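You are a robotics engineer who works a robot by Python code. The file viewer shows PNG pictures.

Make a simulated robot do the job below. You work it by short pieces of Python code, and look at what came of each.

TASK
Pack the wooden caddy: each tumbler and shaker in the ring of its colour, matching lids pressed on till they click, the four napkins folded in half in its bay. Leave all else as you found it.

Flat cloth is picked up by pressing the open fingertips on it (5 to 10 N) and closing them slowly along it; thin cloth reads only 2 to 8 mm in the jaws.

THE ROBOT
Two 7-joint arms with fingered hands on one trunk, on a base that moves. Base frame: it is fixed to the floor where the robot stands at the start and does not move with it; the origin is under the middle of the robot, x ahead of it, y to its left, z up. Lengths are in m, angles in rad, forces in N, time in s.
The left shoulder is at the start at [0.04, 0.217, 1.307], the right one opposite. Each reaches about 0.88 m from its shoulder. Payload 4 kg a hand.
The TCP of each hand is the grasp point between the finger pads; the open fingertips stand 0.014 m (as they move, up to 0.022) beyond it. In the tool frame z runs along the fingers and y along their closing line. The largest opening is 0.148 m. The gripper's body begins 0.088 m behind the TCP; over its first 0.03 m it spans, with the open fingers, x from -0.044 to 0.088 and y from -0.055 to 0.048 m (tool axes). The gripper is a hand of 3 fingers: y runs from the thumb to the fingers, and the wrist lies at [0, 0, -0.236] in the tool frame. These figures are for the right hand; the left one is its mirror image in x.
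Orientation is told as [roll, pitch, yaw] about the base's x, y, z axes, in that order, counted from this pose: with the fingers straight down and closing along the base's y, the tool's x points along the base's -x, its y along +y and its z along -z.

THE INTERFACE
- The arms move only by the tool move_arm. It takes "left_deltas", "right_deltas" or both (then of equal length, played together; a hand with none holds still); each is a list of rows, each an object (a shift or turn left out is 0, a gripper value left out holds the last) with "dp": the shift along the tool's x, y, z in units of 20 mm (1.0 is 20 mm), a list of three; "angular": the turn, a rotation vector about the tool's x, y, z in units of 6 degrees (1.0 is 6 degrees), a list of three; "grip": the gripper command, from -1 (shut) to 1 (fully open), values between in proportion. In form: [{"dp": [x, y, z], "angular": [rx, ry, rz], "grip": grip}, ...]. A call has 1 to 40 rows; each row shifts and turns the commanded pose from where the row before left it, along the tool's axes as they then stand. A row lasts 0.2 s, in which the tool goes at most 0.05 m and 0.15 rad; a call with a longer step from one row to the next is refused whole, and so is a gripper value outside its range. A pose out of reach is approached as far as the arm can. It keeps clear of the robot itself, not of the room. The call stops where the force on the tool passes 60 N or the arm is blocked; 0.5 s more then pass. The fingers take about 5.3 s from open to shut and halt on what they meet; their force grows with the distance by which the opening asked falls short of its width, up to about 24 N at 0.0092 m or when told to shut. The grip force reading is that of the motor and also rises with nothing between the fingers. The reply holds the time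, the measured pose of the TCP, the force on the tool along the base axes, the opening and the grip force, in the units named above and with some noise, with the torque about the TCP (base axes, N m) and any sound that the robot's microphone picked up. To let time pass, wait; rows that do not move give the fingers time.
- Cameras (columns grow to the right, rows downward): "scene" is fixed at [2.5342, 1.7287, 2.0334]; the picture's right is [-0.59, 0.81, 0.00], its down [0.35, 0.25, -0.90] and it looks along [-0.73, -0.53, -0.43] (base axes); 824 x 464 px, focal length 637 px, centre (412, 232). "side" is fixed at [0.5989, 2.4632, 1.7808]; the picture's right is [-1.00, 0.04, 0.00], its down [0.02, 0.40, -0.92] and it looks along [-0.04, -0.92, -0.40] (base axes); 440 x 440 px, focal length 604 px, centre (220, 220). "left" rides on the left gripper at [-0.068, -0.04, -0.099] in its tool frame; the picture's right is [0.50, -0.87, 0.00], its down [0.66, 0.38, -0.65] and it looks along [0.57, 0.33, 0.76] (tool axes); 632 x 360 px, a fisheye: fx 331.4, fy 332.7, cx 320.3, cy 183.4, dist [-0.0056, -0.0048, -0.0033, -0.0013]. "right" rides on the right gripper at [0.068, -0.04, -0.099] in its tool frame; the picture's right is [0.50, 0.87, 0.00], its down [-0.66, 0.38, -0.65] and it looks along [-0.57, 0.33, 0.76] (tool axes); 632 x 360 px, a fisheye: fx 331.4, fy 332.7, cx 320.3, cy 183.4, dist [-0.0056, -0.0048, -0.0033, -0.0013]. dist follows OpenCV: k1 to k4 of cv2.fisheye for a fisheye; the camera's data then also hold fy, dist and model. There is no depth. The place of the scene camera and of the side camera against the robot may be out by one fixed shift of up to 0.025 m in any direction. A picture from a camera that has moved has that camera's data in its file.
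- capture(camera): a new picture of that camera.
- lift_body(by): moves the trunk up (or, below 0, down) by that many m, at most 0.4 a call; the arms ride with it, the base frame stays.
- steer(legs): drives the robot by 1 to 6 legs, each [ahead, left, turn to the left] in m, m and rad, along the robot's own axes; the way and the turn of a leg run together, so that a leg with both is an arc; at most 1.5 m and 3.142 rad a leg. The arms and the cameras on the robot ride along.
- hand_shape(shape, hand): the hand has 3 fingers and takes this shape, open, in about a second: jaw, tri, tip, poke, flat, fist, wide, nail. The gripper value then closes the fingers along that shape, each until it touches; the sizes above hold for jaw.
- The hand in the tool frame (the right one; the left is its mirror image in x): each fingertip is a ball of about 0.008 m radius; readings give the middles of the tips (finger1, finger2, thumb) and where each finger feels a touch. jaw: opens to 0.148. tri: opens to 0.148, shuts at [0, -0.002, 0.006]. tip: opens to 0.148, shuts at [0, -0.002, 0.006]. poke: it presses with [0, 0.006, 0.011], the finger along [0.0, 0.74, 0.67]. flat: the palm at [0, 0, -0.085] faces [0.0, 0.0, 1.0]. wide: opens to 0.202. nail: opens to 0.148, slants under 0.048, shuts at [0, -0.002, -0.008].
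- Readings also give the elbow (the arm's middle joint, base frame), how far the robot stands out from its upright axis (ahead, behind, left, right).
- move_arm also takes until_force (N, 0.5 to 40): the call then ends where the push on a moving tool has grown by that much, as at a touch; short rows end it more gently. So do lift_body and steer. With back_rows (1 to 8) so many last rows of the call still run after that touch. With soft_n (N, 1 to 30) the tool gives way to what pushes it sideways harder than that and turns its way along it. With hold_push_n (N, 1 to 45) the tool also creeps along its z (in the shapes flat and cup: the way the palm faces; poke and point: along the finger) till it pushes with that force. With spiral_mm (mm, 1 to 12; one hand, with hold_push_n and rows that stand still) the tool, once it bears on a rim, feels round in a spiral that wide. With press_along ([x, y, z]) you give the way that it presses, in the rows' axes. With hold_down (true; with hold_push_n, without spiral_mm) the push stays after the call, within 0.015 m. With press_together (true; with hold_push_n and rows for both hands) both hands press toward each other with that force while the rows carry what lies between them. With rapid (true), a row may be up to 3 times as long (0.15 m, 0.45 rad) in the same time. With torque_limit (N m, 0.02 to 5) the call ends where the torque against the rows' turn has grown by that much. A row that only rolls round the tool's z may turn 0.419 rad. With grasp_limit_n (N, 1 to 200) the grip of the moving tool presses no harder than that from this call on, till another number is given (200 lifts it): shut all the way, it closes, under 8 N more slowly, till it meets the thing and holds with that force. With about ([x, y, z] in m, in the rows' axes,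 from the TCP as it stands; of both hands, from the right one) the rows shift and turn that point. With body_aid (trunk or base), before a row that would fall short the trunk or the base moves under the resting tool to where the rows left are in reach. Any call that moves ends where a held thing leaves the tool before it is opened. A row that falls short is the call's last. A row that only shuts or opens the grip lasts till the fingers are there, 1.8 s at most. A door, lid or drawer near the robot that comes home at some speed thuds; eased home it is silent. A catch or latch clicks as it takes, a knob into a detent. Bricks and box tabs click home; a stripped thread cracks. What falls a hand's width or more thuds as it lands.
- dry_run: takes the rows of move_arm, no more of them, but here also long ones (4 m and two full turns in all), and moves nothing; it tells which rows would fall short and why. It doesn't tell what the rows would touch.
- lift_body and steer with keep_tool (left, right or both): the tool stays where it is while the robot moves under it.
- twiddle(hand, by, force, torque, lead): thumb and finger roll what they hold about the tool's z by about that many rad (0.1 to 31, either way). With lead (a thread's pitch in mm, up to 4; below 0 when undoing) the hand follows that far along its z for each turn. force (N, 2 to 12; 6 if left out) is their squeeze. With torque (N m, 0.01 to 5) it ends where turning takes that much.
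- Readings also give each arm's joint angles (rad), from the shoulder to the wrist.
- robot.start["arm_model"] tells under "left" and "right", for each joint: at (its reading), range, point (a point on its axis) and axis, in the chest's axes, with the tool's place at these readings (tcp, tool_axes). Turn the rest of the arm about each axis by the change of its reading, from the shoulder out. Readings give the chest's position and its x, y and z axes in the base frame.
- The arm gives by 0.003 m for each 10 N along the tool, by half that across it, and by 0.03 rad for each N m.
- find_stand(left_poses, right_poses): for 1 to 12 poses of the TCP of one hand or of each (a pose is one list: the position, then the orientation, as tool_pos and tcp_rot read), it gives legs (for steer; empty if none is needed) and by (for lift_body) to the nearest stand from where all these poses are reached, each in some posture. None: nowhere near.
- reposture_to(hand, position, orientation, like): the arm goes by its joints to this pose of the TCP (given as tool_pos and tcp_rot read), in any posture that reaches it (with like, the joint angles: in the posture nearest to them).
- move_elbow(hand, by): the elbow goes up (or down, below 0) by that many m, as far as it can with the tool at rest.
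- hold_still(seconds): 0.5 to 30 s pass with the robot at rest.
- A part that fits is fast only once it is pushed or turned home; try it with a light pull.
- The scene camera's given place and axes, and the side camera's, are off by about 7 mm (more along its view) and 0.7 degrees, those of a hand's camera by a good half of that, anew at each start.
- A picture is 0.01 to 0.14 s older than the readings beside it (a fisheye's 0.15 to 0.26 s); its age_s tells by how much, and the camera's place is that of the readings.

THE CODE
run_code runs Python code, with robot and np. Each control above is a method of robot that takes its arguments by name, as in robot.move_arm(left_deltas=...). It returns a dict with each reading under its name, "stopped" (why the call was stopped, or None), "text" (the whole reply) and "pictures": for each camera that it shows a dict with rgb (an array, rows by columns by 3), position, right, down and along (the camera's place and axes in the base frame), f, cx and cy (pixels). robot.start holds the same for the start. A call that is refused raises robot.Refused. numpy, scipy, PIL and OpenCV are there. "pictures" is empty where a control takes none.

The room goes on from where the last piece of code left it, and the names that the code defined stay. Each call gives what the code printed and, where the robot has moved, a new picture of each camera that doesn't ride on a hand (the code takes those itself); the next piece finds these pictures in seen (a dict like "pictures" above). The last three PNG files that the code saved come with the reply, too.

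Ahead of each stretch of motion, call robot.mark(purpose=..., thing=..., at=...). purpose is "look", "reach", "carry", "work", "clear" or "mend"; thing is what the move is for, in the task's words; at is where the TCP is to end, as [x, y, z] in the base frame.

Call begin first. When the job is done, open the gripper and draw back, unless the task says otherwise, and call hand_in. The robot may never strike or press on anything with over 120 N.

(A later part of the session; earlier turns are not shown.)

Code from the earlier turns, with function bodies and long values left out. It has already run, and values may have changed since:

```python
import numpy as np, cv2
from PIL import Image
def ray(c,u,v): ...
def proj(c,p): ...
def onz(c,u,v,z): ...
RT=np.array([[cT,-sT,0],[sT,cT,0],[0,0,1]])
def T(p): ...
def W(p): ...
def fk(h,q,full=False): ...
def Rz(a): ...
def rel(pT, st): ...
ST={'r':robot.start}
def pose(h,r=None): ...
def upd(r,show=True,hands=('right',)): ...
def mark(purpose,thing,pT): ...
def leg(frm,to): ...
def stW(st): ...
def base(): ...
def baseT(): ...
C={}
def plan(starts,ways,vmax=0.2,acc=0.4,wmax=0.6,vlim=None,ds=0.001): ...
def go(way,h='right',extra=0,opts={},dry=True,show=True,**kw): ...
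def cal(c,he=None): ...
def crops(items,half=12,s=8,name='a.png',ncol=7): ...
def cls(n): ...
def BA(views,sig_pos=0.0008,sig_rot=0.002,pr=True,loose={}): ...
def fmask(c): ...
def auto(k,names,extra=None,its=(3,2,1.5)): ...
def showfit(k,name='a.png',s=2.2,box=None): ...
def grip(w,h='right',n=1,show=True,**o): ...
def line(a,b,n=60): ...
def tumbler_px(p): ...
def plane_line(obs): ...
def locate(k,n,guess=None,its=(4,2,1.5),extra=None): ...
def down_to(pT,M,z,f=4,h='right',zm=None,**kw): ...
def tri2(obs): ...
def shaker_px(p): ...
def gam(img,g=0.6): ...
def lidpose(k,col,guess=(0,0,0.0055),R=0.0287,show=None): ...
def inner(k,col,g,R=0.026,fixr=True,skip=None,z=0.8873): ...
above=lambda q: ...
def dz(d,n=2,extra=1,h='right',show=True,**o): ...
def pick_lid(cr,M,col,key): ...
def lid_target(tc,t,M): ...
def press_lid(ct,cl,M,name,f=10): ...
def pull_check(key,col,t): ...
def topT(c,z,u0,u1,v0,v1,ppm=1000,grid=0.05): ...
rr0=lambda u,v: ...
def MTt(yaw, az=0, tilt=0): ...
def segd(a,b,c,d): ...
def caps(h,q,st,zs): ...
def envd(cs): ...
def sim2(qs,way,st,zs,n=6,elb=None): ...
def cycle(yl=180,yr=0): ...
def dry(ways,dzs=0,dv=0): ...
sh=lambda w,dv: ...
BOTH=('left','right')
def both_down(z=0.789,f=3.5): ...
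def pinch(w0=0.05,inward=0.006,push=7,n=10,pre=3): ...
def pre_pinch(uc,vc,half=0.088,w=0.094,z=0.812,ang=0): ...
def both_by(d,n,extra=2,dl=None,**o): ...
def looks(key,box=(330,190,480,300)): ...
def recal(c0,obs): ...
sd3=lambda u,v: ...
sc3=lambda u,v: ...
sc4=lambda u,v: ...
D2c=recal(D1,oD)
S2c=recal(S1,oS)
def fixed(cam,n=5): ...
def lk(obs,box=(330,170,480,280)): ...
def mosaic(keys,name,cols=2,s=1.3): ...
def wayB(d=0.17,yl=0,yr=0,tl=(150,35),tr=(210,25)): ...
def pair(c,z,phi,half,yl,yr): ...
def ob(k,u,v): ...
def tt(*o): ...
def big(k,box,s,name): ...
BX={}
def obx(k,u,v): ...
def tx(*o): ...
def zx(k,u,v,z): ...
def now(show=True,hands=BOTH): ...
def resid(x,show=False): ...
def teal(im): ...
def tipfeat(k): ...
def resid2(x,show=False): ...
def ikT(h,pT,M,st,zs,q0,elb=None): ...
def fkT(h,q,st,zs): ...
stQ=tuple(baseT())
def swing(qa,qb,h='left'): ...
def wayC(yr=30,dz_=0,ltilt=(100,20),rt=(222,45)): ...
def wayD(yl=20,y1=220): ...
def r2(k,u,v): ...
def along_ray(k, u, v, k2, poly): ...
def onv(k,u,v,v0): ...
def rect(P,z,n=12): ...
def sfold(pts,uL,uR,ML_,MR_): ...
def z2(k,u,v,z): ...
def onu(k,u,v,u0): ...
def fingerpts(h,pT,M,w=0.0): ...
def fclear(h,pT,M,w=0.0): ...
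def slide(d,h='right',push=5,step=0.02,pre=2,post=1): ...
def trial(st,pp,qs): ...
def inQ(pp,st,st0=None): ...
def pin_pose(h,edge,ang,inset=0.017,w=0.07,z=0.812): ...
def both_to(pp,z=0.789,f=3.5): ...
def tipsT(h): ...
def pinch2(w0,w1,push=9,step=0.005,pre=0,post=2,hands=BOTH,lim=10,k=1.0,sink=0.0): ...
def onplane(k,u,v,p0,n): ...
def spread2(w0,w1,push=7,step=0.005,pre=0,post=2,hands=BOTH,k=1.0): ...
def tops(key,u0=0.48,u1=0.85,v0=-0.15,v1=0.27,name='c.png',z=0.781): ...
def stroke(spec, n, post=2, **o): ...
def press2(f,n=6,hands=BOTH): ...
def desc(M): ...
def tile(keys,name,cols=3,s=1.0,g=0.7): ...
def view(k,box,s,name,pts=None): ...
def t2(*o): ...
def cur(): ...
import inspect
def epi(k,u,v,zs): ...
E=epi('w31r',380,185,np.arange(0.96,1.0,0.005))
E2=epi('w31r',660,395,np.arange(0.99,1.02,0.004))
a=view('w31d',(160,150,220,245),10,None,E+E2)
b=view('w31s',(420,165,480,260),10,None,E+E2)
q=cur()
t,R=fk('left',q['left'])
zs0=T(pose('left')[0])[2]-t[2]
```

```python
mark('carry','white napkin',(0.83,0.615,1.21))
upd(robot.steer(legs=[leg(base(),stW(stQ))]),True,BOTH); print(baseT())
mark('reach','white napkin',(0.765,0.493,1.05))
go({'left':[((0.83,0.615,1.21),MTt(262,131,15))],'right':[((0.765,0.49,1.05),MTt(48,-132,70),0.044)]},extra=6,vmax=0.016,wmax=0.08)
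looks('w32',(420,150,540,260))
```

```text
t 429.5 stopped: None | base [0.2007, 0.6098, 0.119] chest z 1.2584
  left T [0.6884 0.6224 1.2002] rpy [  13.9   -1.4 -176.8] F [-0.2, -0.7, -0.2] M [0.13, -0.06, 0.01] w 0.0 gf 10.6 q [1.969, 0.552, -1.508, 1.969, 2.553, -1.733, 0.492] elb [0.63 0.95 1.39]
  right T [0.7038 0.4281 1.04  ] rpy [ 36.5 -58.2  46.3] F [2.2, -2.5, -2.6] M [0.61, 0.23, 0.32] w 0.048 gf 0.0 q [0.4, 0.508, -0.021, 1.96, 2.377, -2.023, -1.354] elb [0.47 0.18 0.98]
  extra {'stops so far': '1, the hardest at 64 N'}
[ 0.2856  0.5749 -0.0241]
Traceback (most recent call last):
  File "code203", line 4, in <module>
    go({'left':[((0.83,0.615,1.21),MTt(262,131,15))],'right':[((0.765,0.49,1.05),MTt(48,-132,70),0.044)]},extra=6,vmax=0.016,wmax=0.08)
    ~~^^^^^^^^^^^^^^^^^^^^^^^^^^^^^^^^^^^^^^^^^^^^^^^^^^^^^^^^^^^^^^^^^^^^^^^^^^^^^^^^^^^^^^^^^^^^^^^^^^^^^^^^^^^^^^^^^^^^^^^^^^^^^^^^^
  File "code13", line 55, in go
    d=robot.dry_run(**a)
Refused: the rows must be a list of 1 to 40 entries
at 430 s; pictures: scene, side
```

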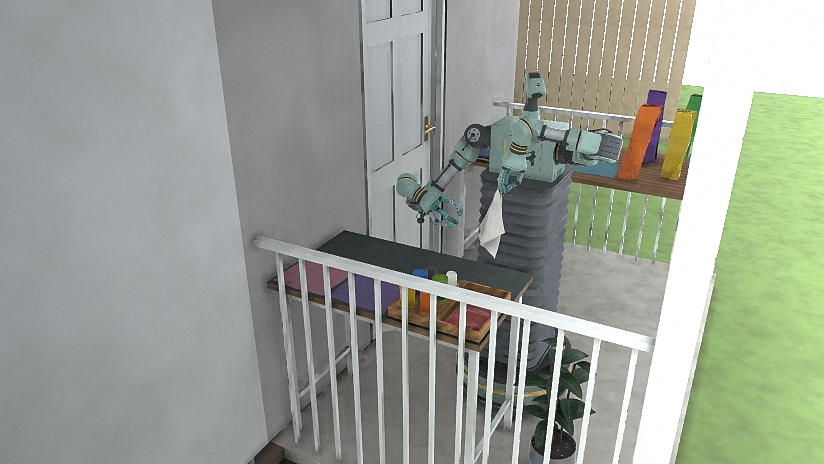

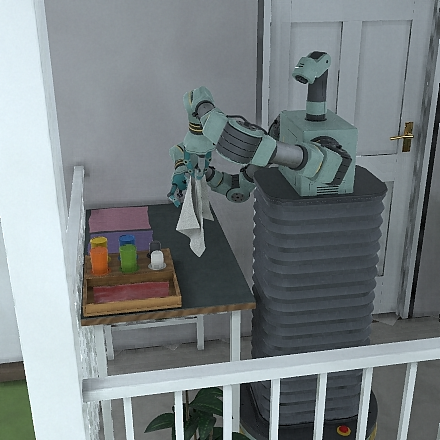

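```python
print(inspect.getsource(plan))
go({'left':[((0.83,0.615,1.21),MTt(262,131,15))],'right':[((0.765,0.49,1.05),MTt(48,-132,70),0.044)]},extra=6,vmax=0.02,wmax=0.11)
looks('w32',(420,150,540,260))
```

```text
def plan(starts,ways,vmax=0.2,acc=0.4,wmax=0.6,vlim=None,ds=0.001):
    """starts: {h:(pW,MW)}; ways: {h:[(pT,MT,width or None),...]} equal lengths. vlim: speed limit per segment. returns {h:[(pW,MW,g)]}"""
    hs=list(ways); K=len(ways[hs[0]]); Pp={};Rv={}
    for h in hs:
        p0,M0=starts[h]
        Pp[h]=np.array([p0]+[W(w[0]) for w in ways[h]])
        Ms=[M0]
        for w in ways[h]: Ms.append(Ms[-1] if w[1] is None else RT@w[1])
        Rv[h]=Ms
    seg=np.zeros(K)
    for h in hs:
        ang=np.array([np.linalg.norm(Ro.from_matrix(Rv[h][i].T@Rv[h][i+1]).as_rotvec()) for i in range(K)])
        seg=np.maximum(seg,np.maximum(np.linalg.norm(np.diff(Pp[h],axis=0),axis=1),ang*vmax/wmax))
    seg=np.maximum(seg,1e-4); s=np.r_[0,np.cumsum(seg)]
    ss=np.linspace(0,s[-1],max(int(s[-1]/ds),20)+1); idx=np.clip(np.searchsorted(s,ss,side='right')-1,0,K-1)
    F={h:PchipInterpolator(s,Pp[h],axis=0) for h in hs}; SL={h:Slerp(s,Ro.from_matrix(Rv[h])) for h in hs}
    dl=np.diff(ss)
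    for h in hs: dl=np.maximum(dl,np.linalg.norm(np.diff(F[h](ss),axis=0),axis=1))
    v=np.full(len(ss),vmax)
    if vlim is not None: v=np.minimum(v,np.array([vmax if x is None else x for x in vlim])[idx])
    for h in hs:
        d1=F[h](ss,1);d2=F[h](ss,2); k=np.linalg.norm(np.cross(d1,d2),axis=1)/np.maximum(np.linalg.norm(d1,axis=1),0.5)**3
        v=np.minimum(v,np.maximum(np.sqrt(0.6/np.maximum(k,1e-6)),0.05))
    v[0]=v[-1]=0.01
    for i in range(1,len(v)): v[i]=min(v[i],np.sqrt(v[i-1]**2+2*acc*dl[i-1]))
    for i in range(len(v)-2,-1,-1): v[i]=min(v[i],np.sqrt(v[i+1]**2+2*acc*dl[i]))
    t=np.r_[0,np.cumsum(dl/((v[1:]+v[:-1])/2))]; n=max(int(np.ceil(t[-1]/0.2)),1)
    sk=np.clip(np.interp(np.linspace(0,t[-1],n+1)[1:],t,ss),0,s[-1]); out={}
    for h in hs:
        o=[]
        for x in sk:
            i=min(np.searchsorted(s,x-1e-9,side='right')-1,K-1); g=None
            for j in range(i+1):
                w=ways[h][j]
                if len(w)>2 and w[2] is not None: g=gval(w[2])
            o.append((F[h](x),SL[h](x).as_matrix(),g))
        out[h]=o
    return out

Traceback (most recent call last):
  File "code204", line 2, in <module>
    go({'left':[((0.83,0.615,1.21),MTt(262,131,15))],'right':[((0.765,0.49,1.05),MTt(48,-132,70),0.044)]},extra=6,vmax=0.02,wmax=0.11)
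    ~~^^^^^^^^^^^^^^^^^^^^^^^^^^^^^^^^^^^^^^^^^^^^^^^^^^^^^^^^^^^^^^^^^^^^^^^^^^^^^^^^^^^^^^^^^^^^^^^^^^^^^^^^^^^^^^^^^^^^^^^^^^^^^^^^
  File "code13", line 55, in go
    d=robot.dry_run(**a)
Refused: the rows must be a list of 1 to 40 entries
at 430 s; pictures: none, as the robot has not moved
```

```python
go({'left':[((0.83,0.615,1.21),MTt(262,131,15))],'right':[((0.765,0.49,1.05),MTt(48,-132,70),0.044)]},extra=6,vmax=0.12,wmax=0.5)
looks('w32',(420,150,540,260))
```

```text
rows 21
t 437.9 stopped: None | base [0.2008, 0.6097, 0.119] chest z 1.2583
  left T [0.8305 0.6142 1.2099] rpy [ 11.8  -9.9 -99.1] F [0.5, -0.3, 0.1] M [0.05, 0.05, 0.0] w 0.0 gf 10.0 q [2.119, 0.391, -1.854, 1.539, 2.45, -1.52, 1.401] elb [0.63 0.89 1.43]
  right T [0.7652 0.489  1.0497] rpy [  0.4 -69.9  47.5] F [-0.9, -2.4, -1.6] M [0.45, -0.17, 0.17] w 0.0448 gf 0.1 q [0.257, 0.002, 0.098, 2.321, 1.484, -1.929, -1.408] elb [0.44 0.35 0.91]
  extra {'left_mean force': [0.61, -0.23, 0.29], 'right_mean force': [-0.87, -2.22, -1.56], "left joints allow a turn about the tool's z of": [5.236, -2.094], "right joints allow a turn about the tool's z of": [3.665, -1.571], 'stops so far': '1, the hardest at 64 N'}
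at 439 s; pictures: scene, side, a.png, b.png, c.png
```

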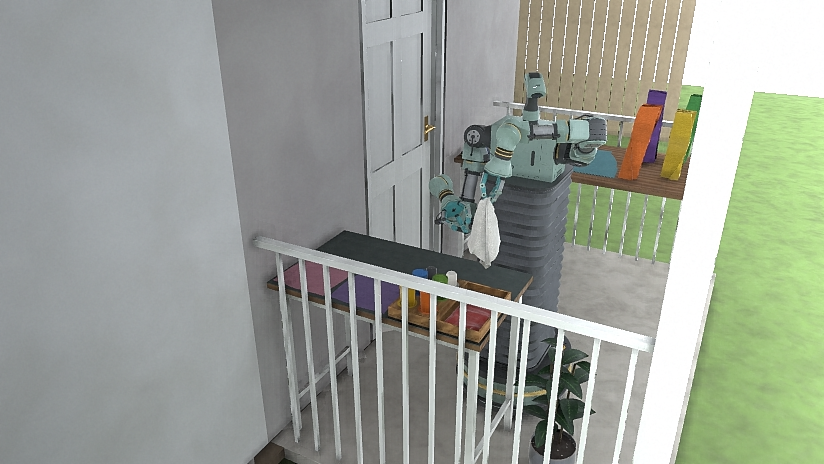

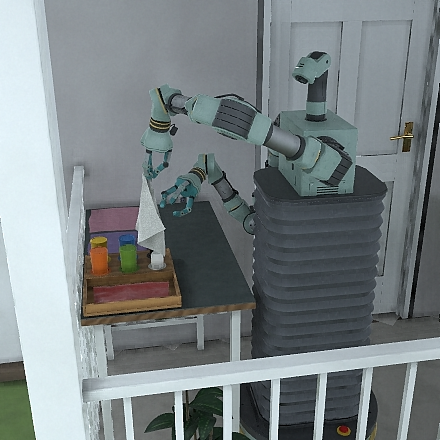

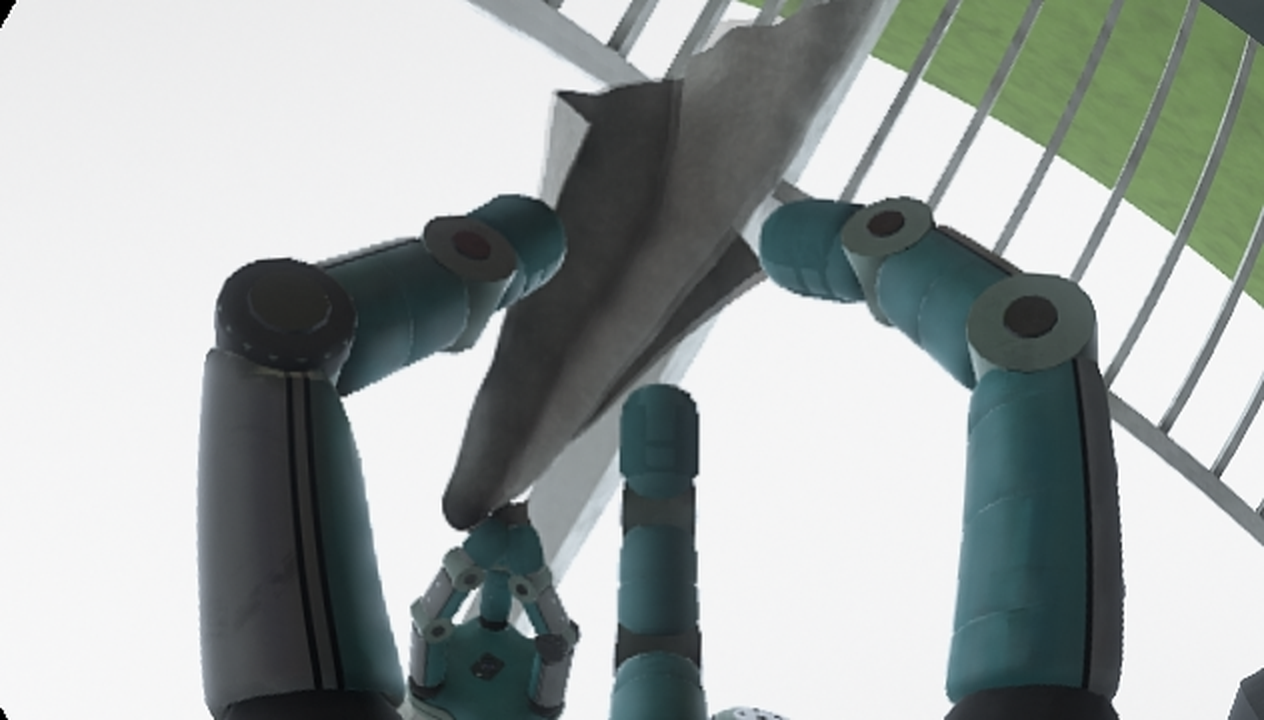

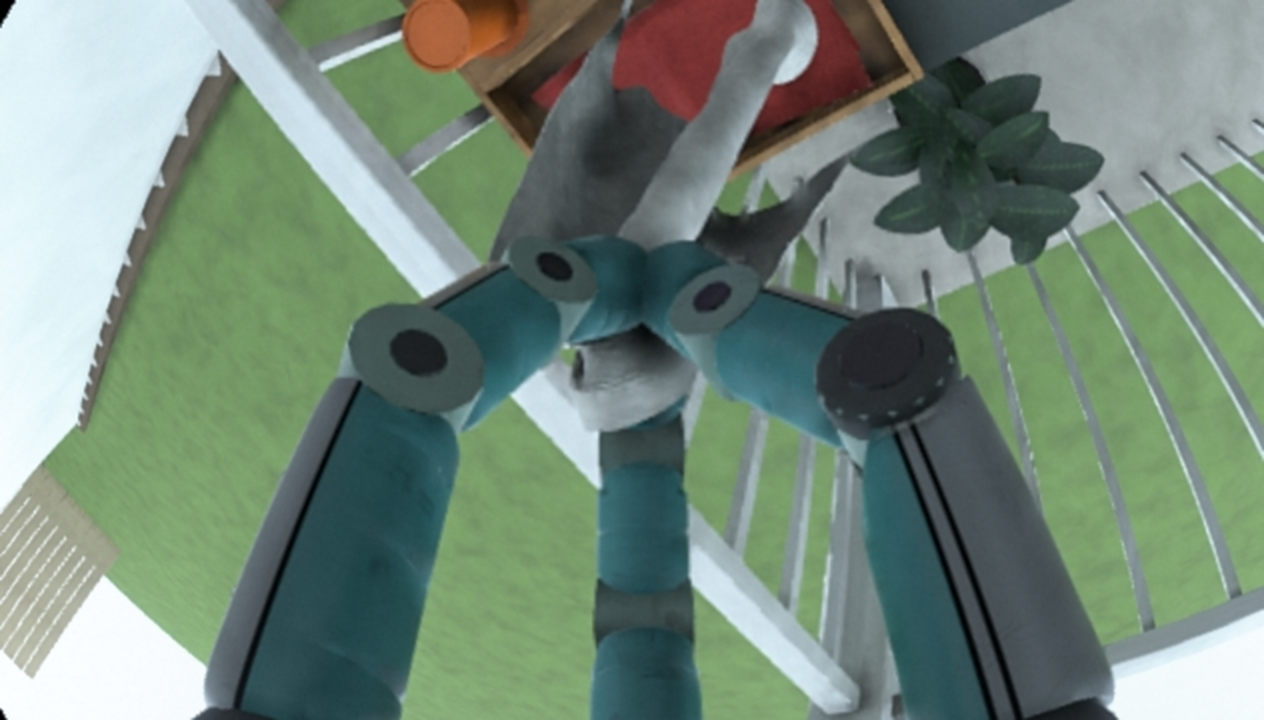

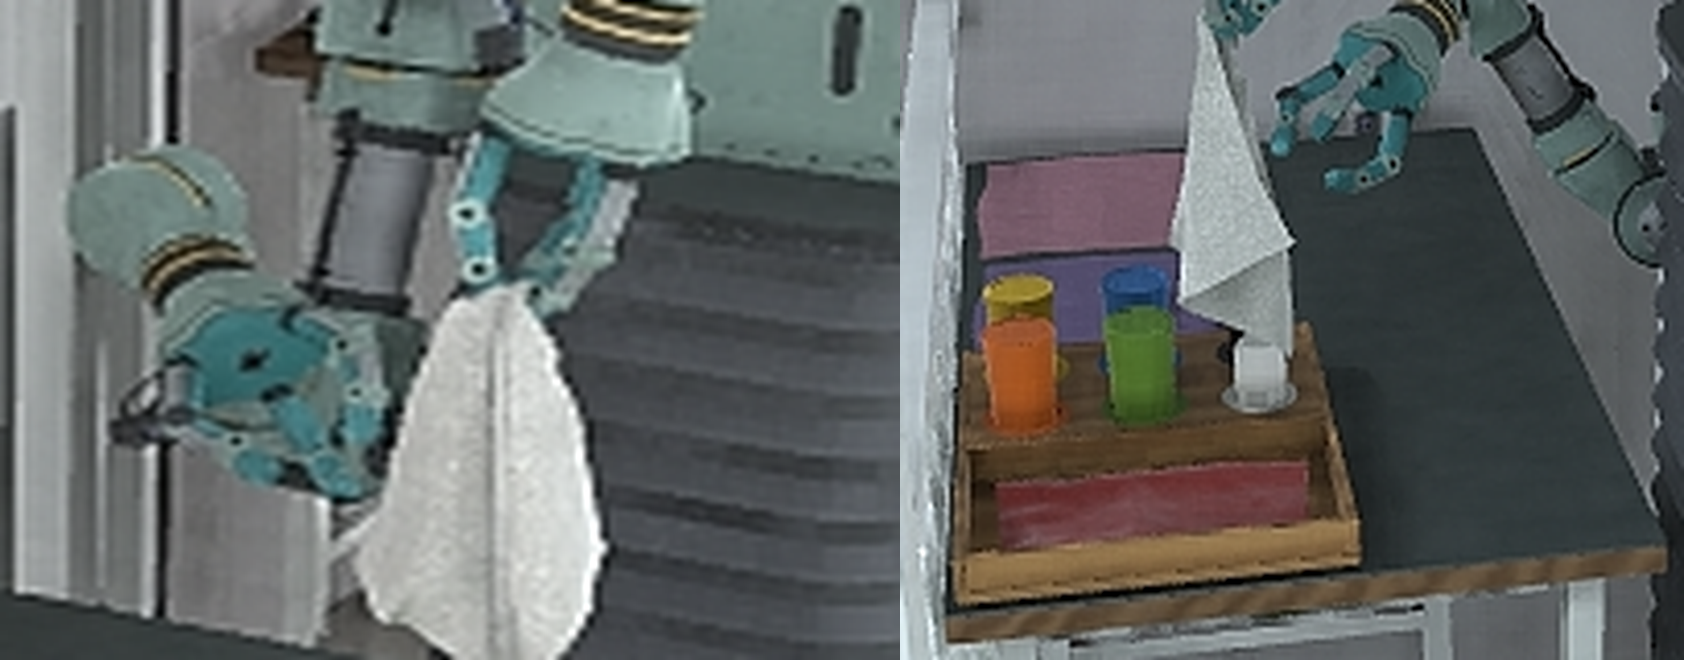

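```python
view('w32r',(210,0,430,280),4,'a.png');view('w32l',(230,0,450,230),5,'b.png')
a=view('w32s',(455,185,515,275),10,None); b=view('w32d',(120,165,180,255),10,None)
Image.fromarray(np.hstack([a,b])).save('c.png')
```

```text
at 439 s; pictures: a.png, b.png, c.png
```

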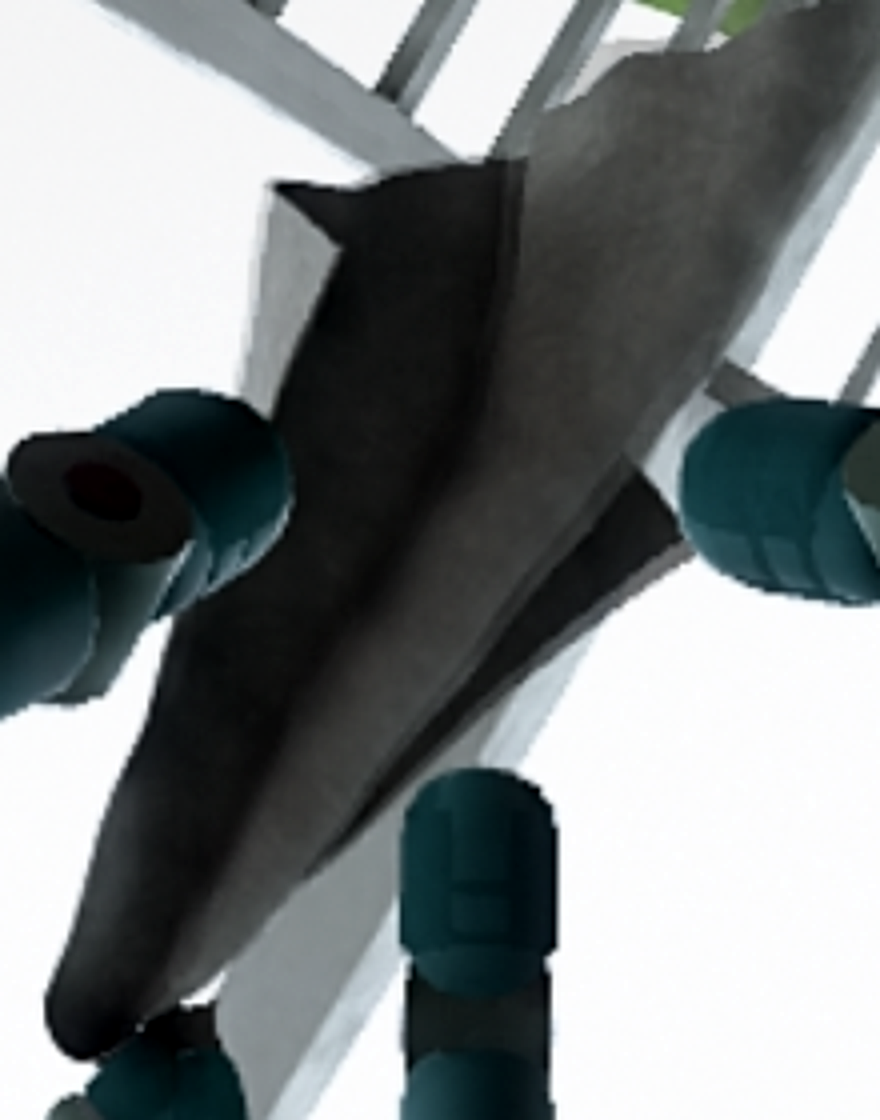

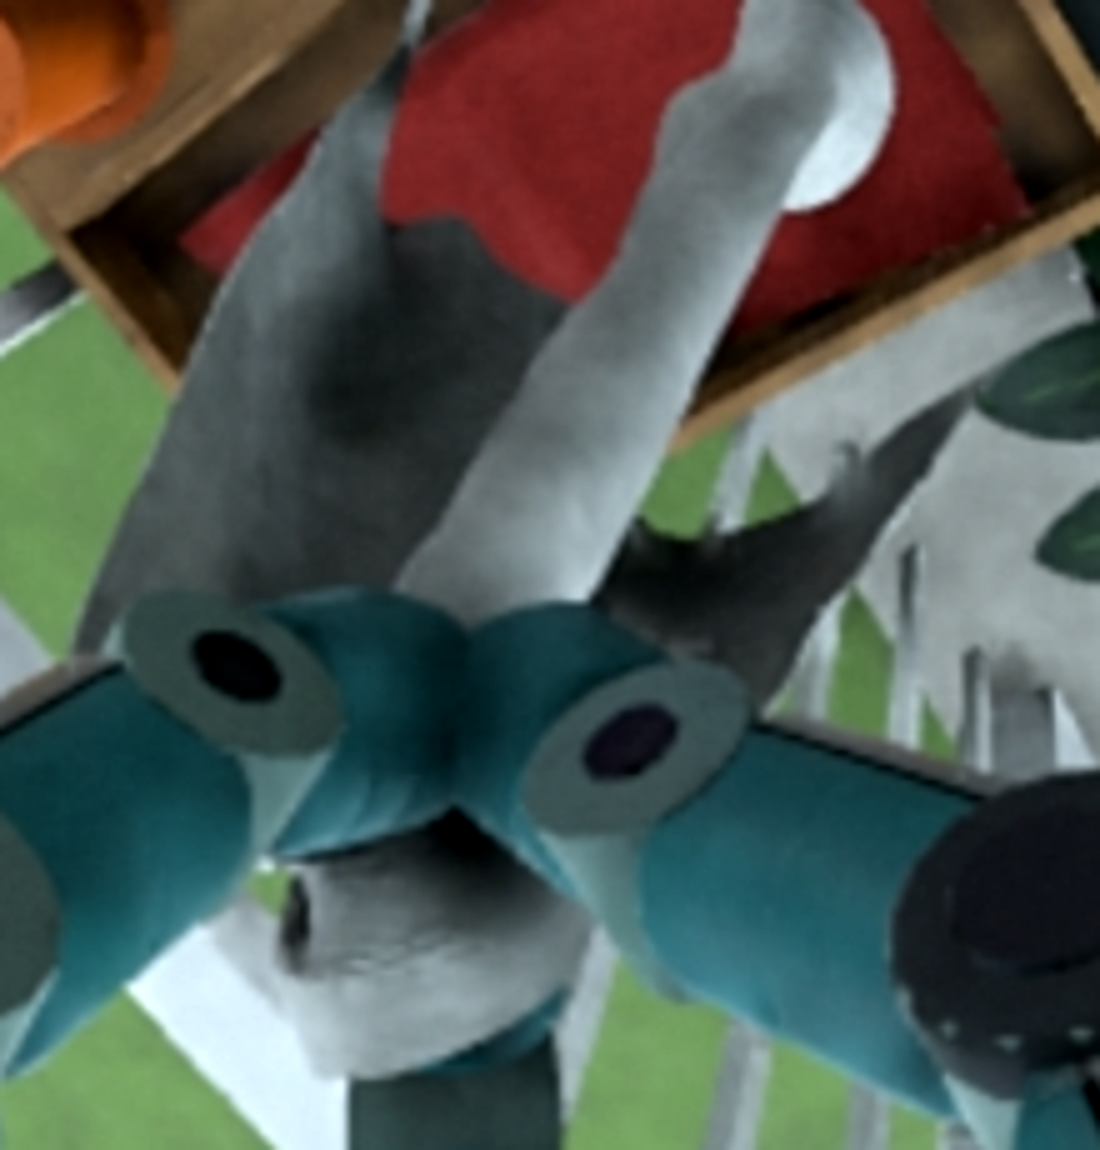

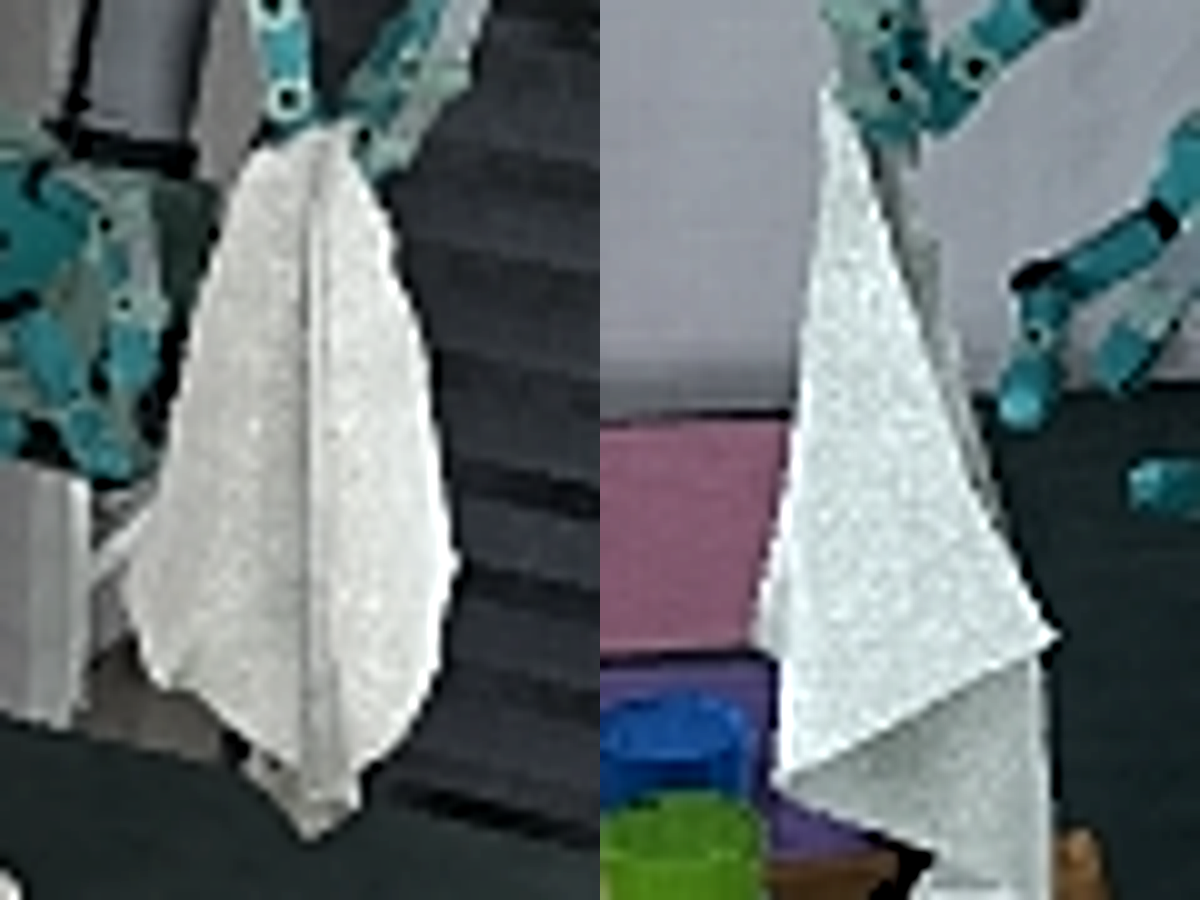

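```python
for c in [(88,585),(95,570),(125,595),(135,640),(150,675)]:
    print(c,'B',tx(('w32r',343,248),('w32s',*c)),'knee',tx(('w32r',272,185),('w32s',*c)))
print('A',tx(('w32d',460,635),('w32l',980,385)),tx(('w32d',460,635),('w32l',980,385),('w32s',462,562)))
Mr=RT.T@pose('right')[1]; cpos=T(C['w32r']['position']); print(cpos)
def along(k,u,v,ds):
    a=np.array(zx(k,u,v,0.5)); c=T(C[k]['position']); 
    p=T(onz(*obx(k,u,v),0.5)); d=(p-c)/np.linalg.norm(p-c)
    if d@(RT.T@np.array(C[k]['along']))<0: d=-d
    return [c+d*x for x in ds]
E=along('w32r',343,248,np.arange(0.16,0.26,0.01)); print(np.round(E,3))
E2=along('w32r',272,185,np.arange(0.16,0.26,0.01)); print(np.round(E2,3))
view('w32l',(230,-60,450,170),5,'b.png',E+E2)
a=view('w32s',(455,185,515,275),10,None,E+E2); b=view('w32d',(120,165,180,255),10,None,E+E2)
Image.fromarray(np.hstack([a,b])).save('c.png')
```

```text
(88, 585) B ([0.835, 0.531, 1.019], 4.7) knee ([0.848, 0.532, 1.019], 5.0)
(95, 570) B ([0.832, 0.53, 1.021], 0.1) knee ([0.844, 0.531, 1.021], 9.4)
(125, 595) B ([0.845, 0.548, 1.02], 0.1) knee ([0.858, 0.549, 1.021], 9.4)
(135, 640) B ([0.86, 0.563, 1.017], 6.8) knee ([0.875, 0.564, 1.017], 3.1)
(150, 675) B ([0.873, 0.576, 1.014], 10.1) knee ([0.89, 0.578, 1.015], 0.1)
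A ([0.804, 0.658, 1.041], 3.8) ([0.804, 0.659, 1.041], 4.6)
[0.7157 0.377  1.0184]
[[0.81  0.506 1.017]
 [0.816 0.514 1.017]
 [0.822 0.522 1.017]
 [0.828 0.53  1.016]
 [0.834 0.538 1.016]
 [0.84  0.546 1.016]
 [0.846 0.554 1.016]
 [0.852 0.562 1.016]
 [0.858 0.57  1.016]
 [0.864 0.578 1.016]]
[[0.819 0.499 1.014]
 [0.826 0.507 1.014]
 [0.832 0.514 1.013]
 [0.838 0.522 1.013]
 [0.845 0.529 1.013]
 [0.851 0.537 1.012]
 [0.858 0.545 1.012]
 [0.864 0.552 1.012]
 [0.871 0.56  1.012]
 [0.877 0.568 1.011]]
at 439 s; pictures: b.png, c.png
```

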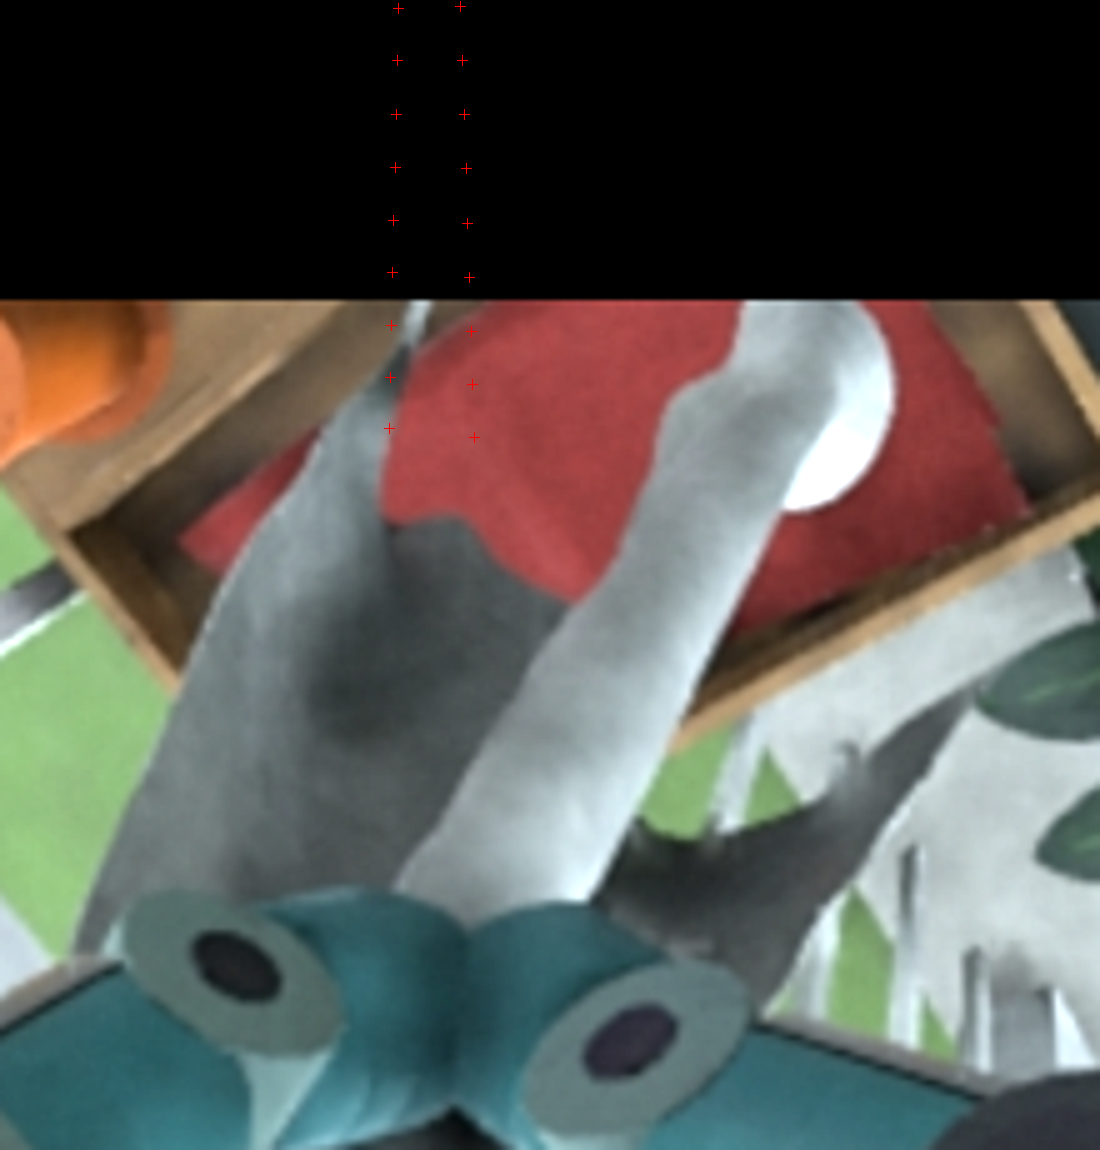

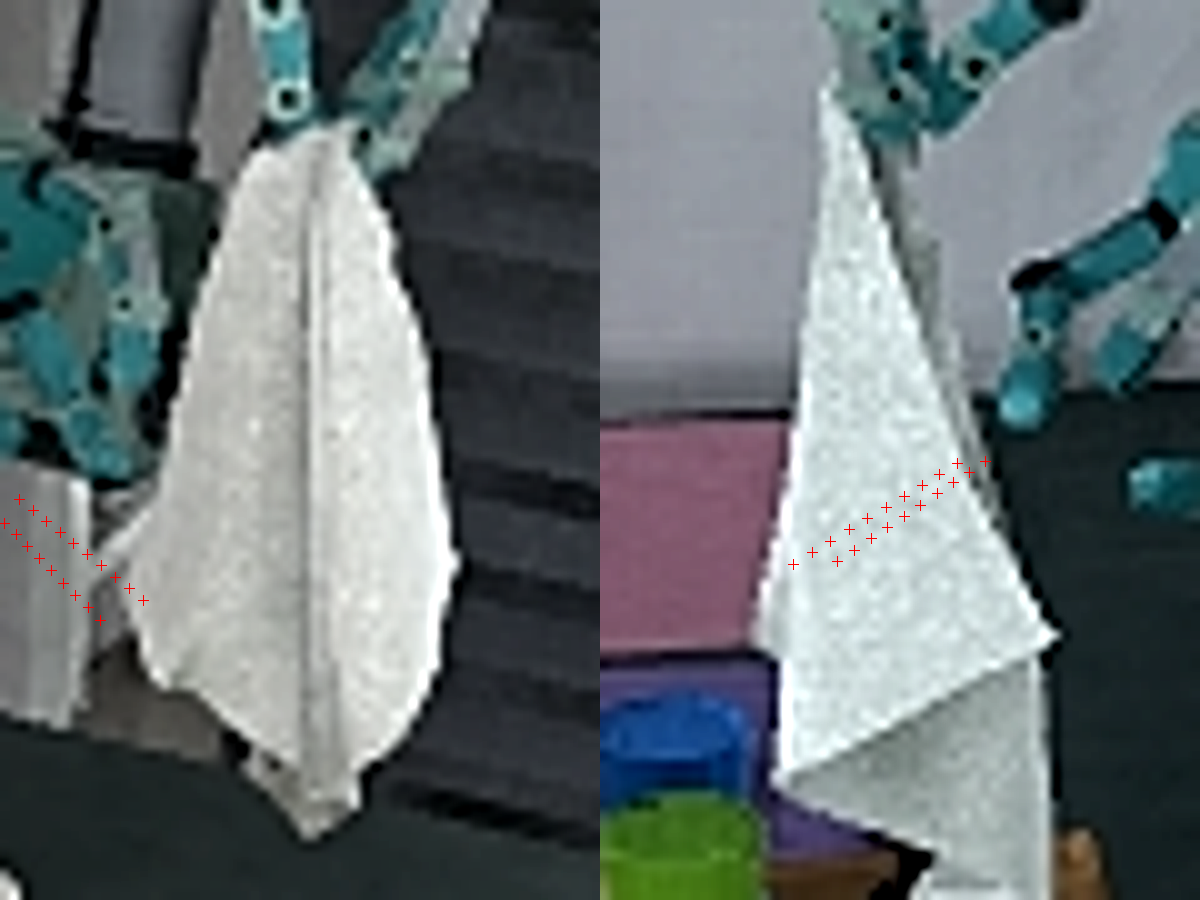

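```python
print(T(cal(C['w32r'])['position']),T(C['w32r']['position']))
```

```text
[0.7178 0.3749 1.0227] [0.7157 0.377  1.0184]
at 439 s; pictures: none, as the robot has not moved
```

```python
def view(k,box,s,name,pts=None):
    im=Image.fromarray(C[k]['rgb']).crop(box); a=np.array(im.resize((im.width*s,im.height*s),Image.BICUBIC)).astype(float)
    lo,hi=np.percentile(a,1),np.percentile(a,99.5); a=(255*np.clip((a-lo)/(hi-lo),0,1)**0.8).astype(np.uint8).copy(); BX[k]=(box,s)
    c=S2c if k[-1]=='s' else D2c if k[-1]=='d' else cal(C[k])
    for p in (pts if pts is not None else []):
        uv=(proj(c,W(p))+0.5-np.array(box[:2]))*s-0.5; cv2.drawMarker(a,tuple(int(round(x)) for x in uv),(255,0,0),cv2.MARKER_CROSS,11,1)
    if name: Image.fromarray(a).save(name)
    return a
def along(k,u,v,ds):
    o,d=ray(*obx(k,u,v)); return [T(o+d/np.linalg.norm(d)*x) for x in ds]
mark('reach','white napkin',(0.85,0.546,1.039))
go([((0.8165,0.509,1.057),MTt(48,-132,70),0.044)],extra=3,vmax=0.08)
looks('w33',(420,170,540,280))
view('w33r',(210,0,430,280),4,'a.png',[(0.833,0.531,1.02),(0.854,0.55,1.037)]);
```

```text
rows 8
t 440.2 stopped: None | base [0.2008, 0.6097, 0.119] chest z 1.2584
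  right T [0.8166 0.5094 1.0572] rpy [ -1.3 -70.1  49.2] F [-0.8, -1.8, -1.4] M [0.38, -0.14, 0.14] w 0.0448 gf 0.0 q [0.372, -0.065, 0.07, 2.157, 1.386, -1.892, -1.492] elb [0.48 0.37 0.93]
  extra {'left_mean force': [0.56, -0.26, 0.26], 'right_mean force': [-0.92, -1.47, -1.58], "right joints allow a turn about the tool's z of": [1.571, -1.571], 'stops so far': '1, the hardest at 64 N'}
at 442 s; pictures: scene, side, b.png, c.png, a.png
```

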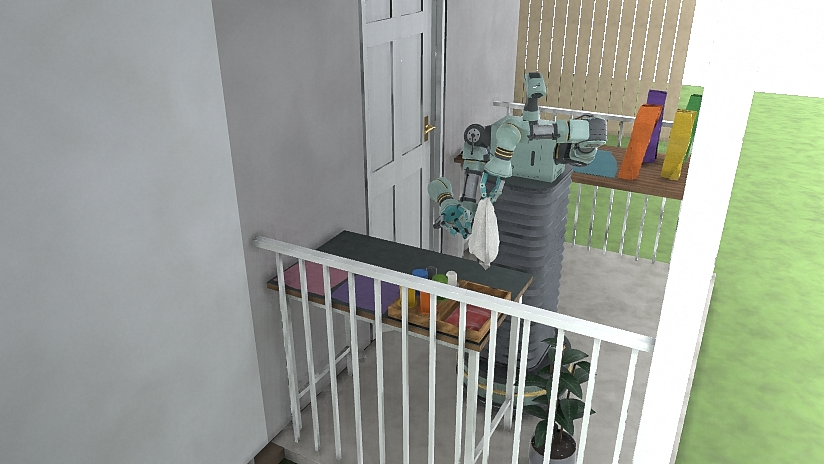

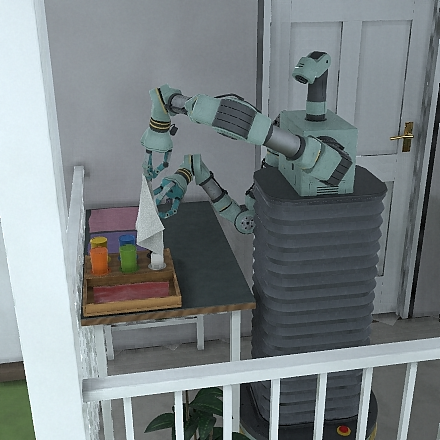

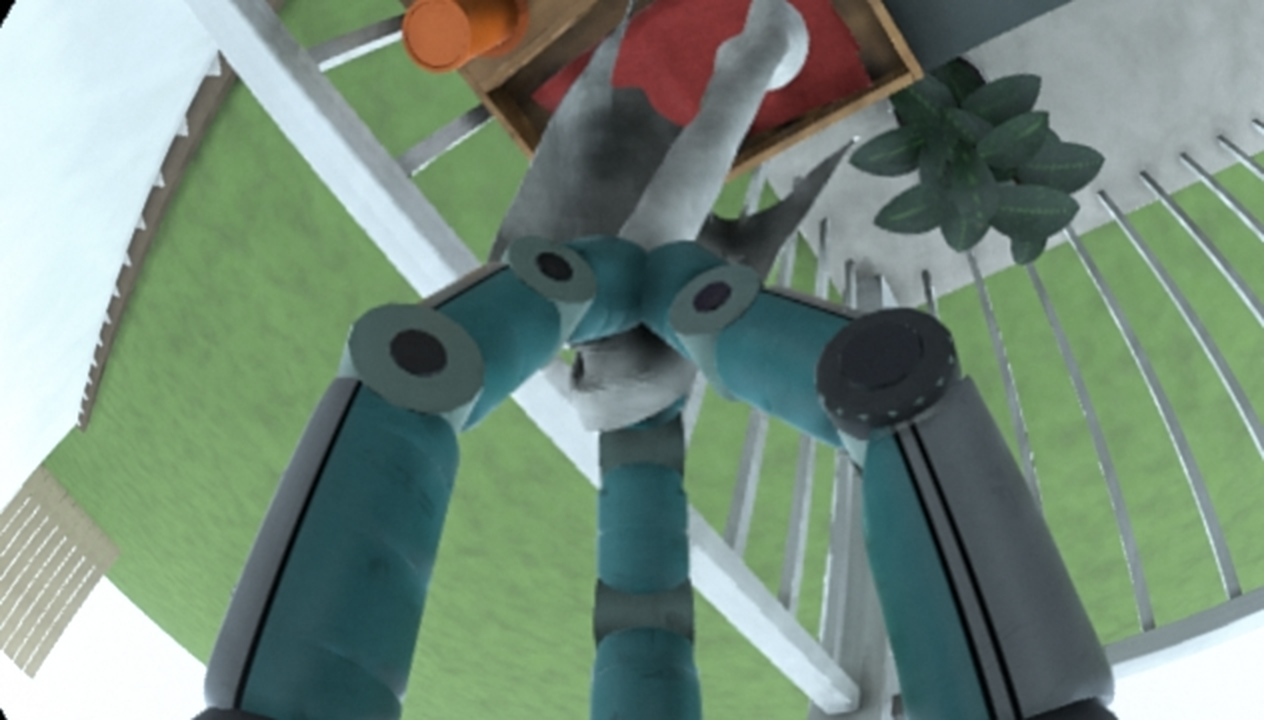

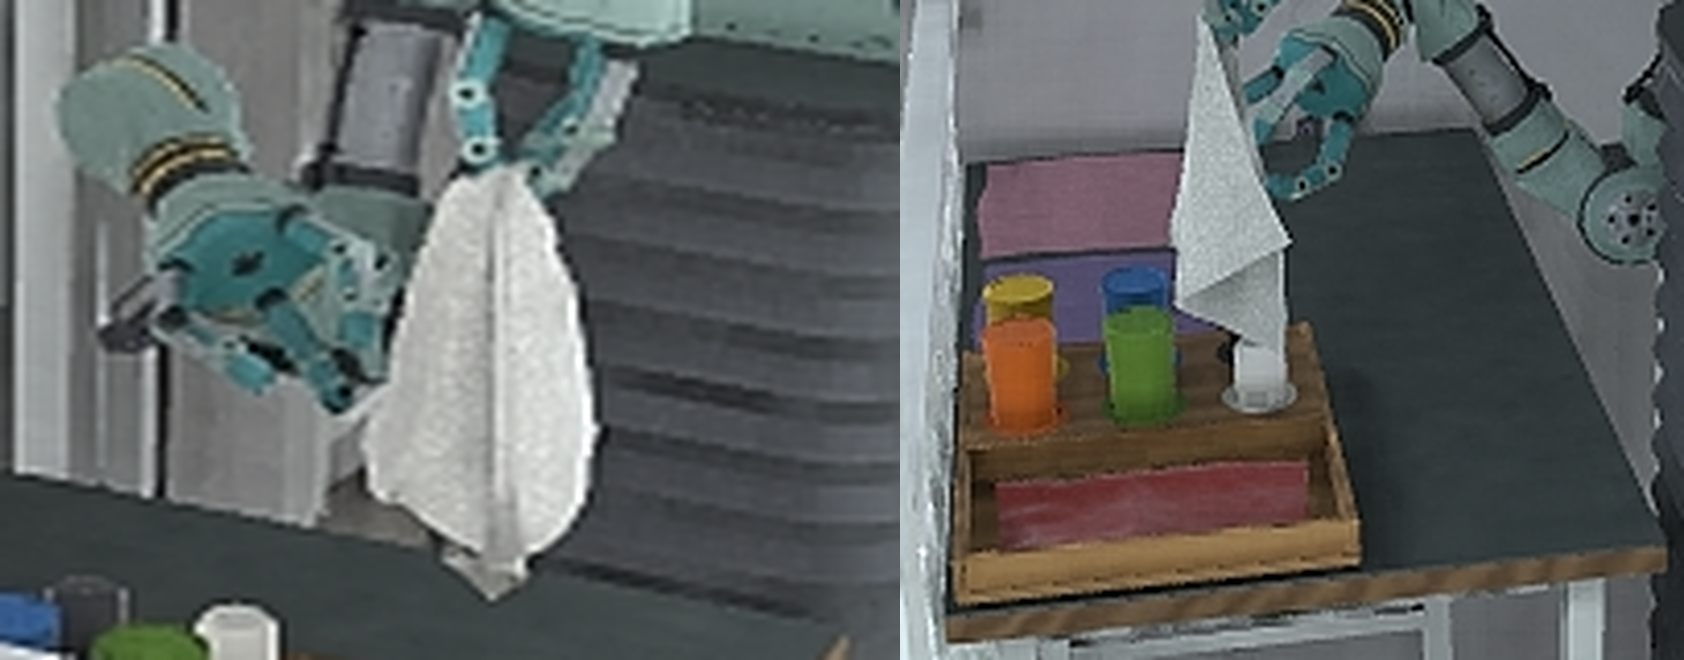

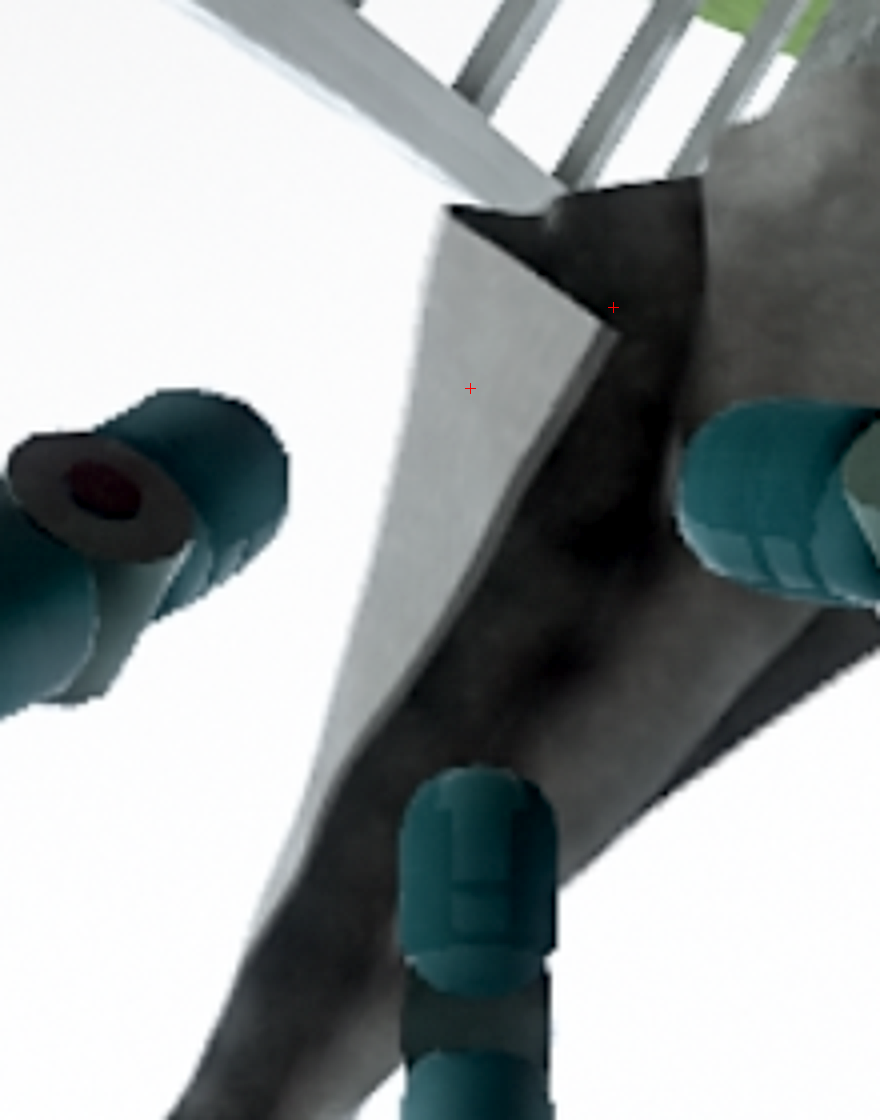

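```python
B=tx(('w32r',343,248),('w33r',620,332)); K=tx(('w32r',272,185),('w33r',445,205)); print(B,K)
print(tx(('w32r',345,190),('w33r',555,205)))
p,M=pose('right'); Mr=RT.T@M
for x in (B[0],K[0]): print(np.round(Mr.T@(np.array(x)-T(p)),3))
# the upper edge: intersect the sight planes from the two views
def edgepts(k1,l1,k2,l2):
    out=[]
    for u,v in l1:
        E=np.array(along(k1,u,v,np.arange(0.08,0.35,0.001)))
        box,s=BX[k2]; c=S2c if k2[-1]=='s' else D2c if k2[-1]=='d' else cal(C[k2])
        uv=(proj(c,np.array([W(e) for e in E]))+0.5-np.array(box[:2]))*s-0.5
        L=np.array(l2,float); P=np.vstack([L[i]+(L[i+1]-L[i])*np.linspace(0,1,60)[:,None] for i in range(len(L)-1)])
        d=np.linalg.norm(uv[:,None]-P[None],axis=2).min(1); i=d.argmin(); out.append((np.round(E[i],3).tolist(),round(float(d[i]),1)))
    return out
for e in edgepts('w33r',[(570,405),(520,490),(470,595),(410,700)],'w32r',[(343,248),(305,335),(272,420),(172,625),(145,735)]): print(e,np.round(Mr.T@(np.array(e[0])-T(p)),3))
```

```text
([0.829, 0.526, 1.022], 1.9) ([0.889, 0.576, 1.015], 0.6)
([0.865, 0.566, 1.009], 2.4)
[0.026 0.002 0.031]
[ 0.006 -0.009  0.106]
([0.831, 0.531, 1.032], 0.5) [0.015 0.004 0.033]
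([0.834, 0.537, 1.044], 0.7) [0.001 0.006 0.035]
([0.833, 0.536, 1.057], 2.0) [-0.01   0.006  0.029]
([0.833, 0.536, 1.072], 1.1) [-0.024  0.005  0.024]
at 442 s; pictures: none, as the robot has not moved
```

```python
p0=T(p); g1=p0+Mr@[0,0.008,0.012]; g2=p0+Mr@[-0.002,0.006,0.049]; print(g2)
mark('reach','white napkin',g2)
go([(g1,Mr),(g2,Mr)],vmax=0.06)
upd(robot.move_arm(right_deltas=[{'grip':-1},{},{},{}],grasp_limit_n=10))
looks('w34',(420,170,540,280))
```

```text
[0.8435 0.5481 1.0424]
rows 6
t 443.7 stopped: None | base [0.2008, 0.6097, 0.119] chest z 1.2582
  right T [0.843  0.5486 1.0424] rpy [ -1.  -70.1  49. ] F [-1.0, -1.0, -1.0] M [0.29, -0.11, 0.04] w 0.0448 gf 0.1 q [0.389, -0.178, 0.04, 2.035, 1.237, -1.806, -1.627] elb [0.49 0.42 0.94]
  extra {"right joints allow a turn about the tool's z of": [0.0, -4.189], 'stops so far': '1, the hardest at 64 N'}
t 446.9 stopped: None | base [0.2008, 0.6097, 0.119] chest z 1.2582
  right T [0.843  0.5489 1.0423] rpy [ -0.9 -70.1  48.9] F [-1.0, -1.4, -1.1] M [0.32, -0.14, 0.08] w 0.0 gf 9.9 q [0.391, -0.178, 0.04, 2.035, 1.237, -1.808, -1.627] elb [0.49 0.42 0.94]
  extra {'left_mean force': [0.53, -0.24, 0.27], 'right_mean force': [-1.05, -1.41, -1.14], "right joints allow a turn about the tool's z of": [0.0, -4.189], 'stops so far': '1, the hardest at 64 N'}
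at 452 s; pictures: scene, side, a.png, b.png, c.png
```

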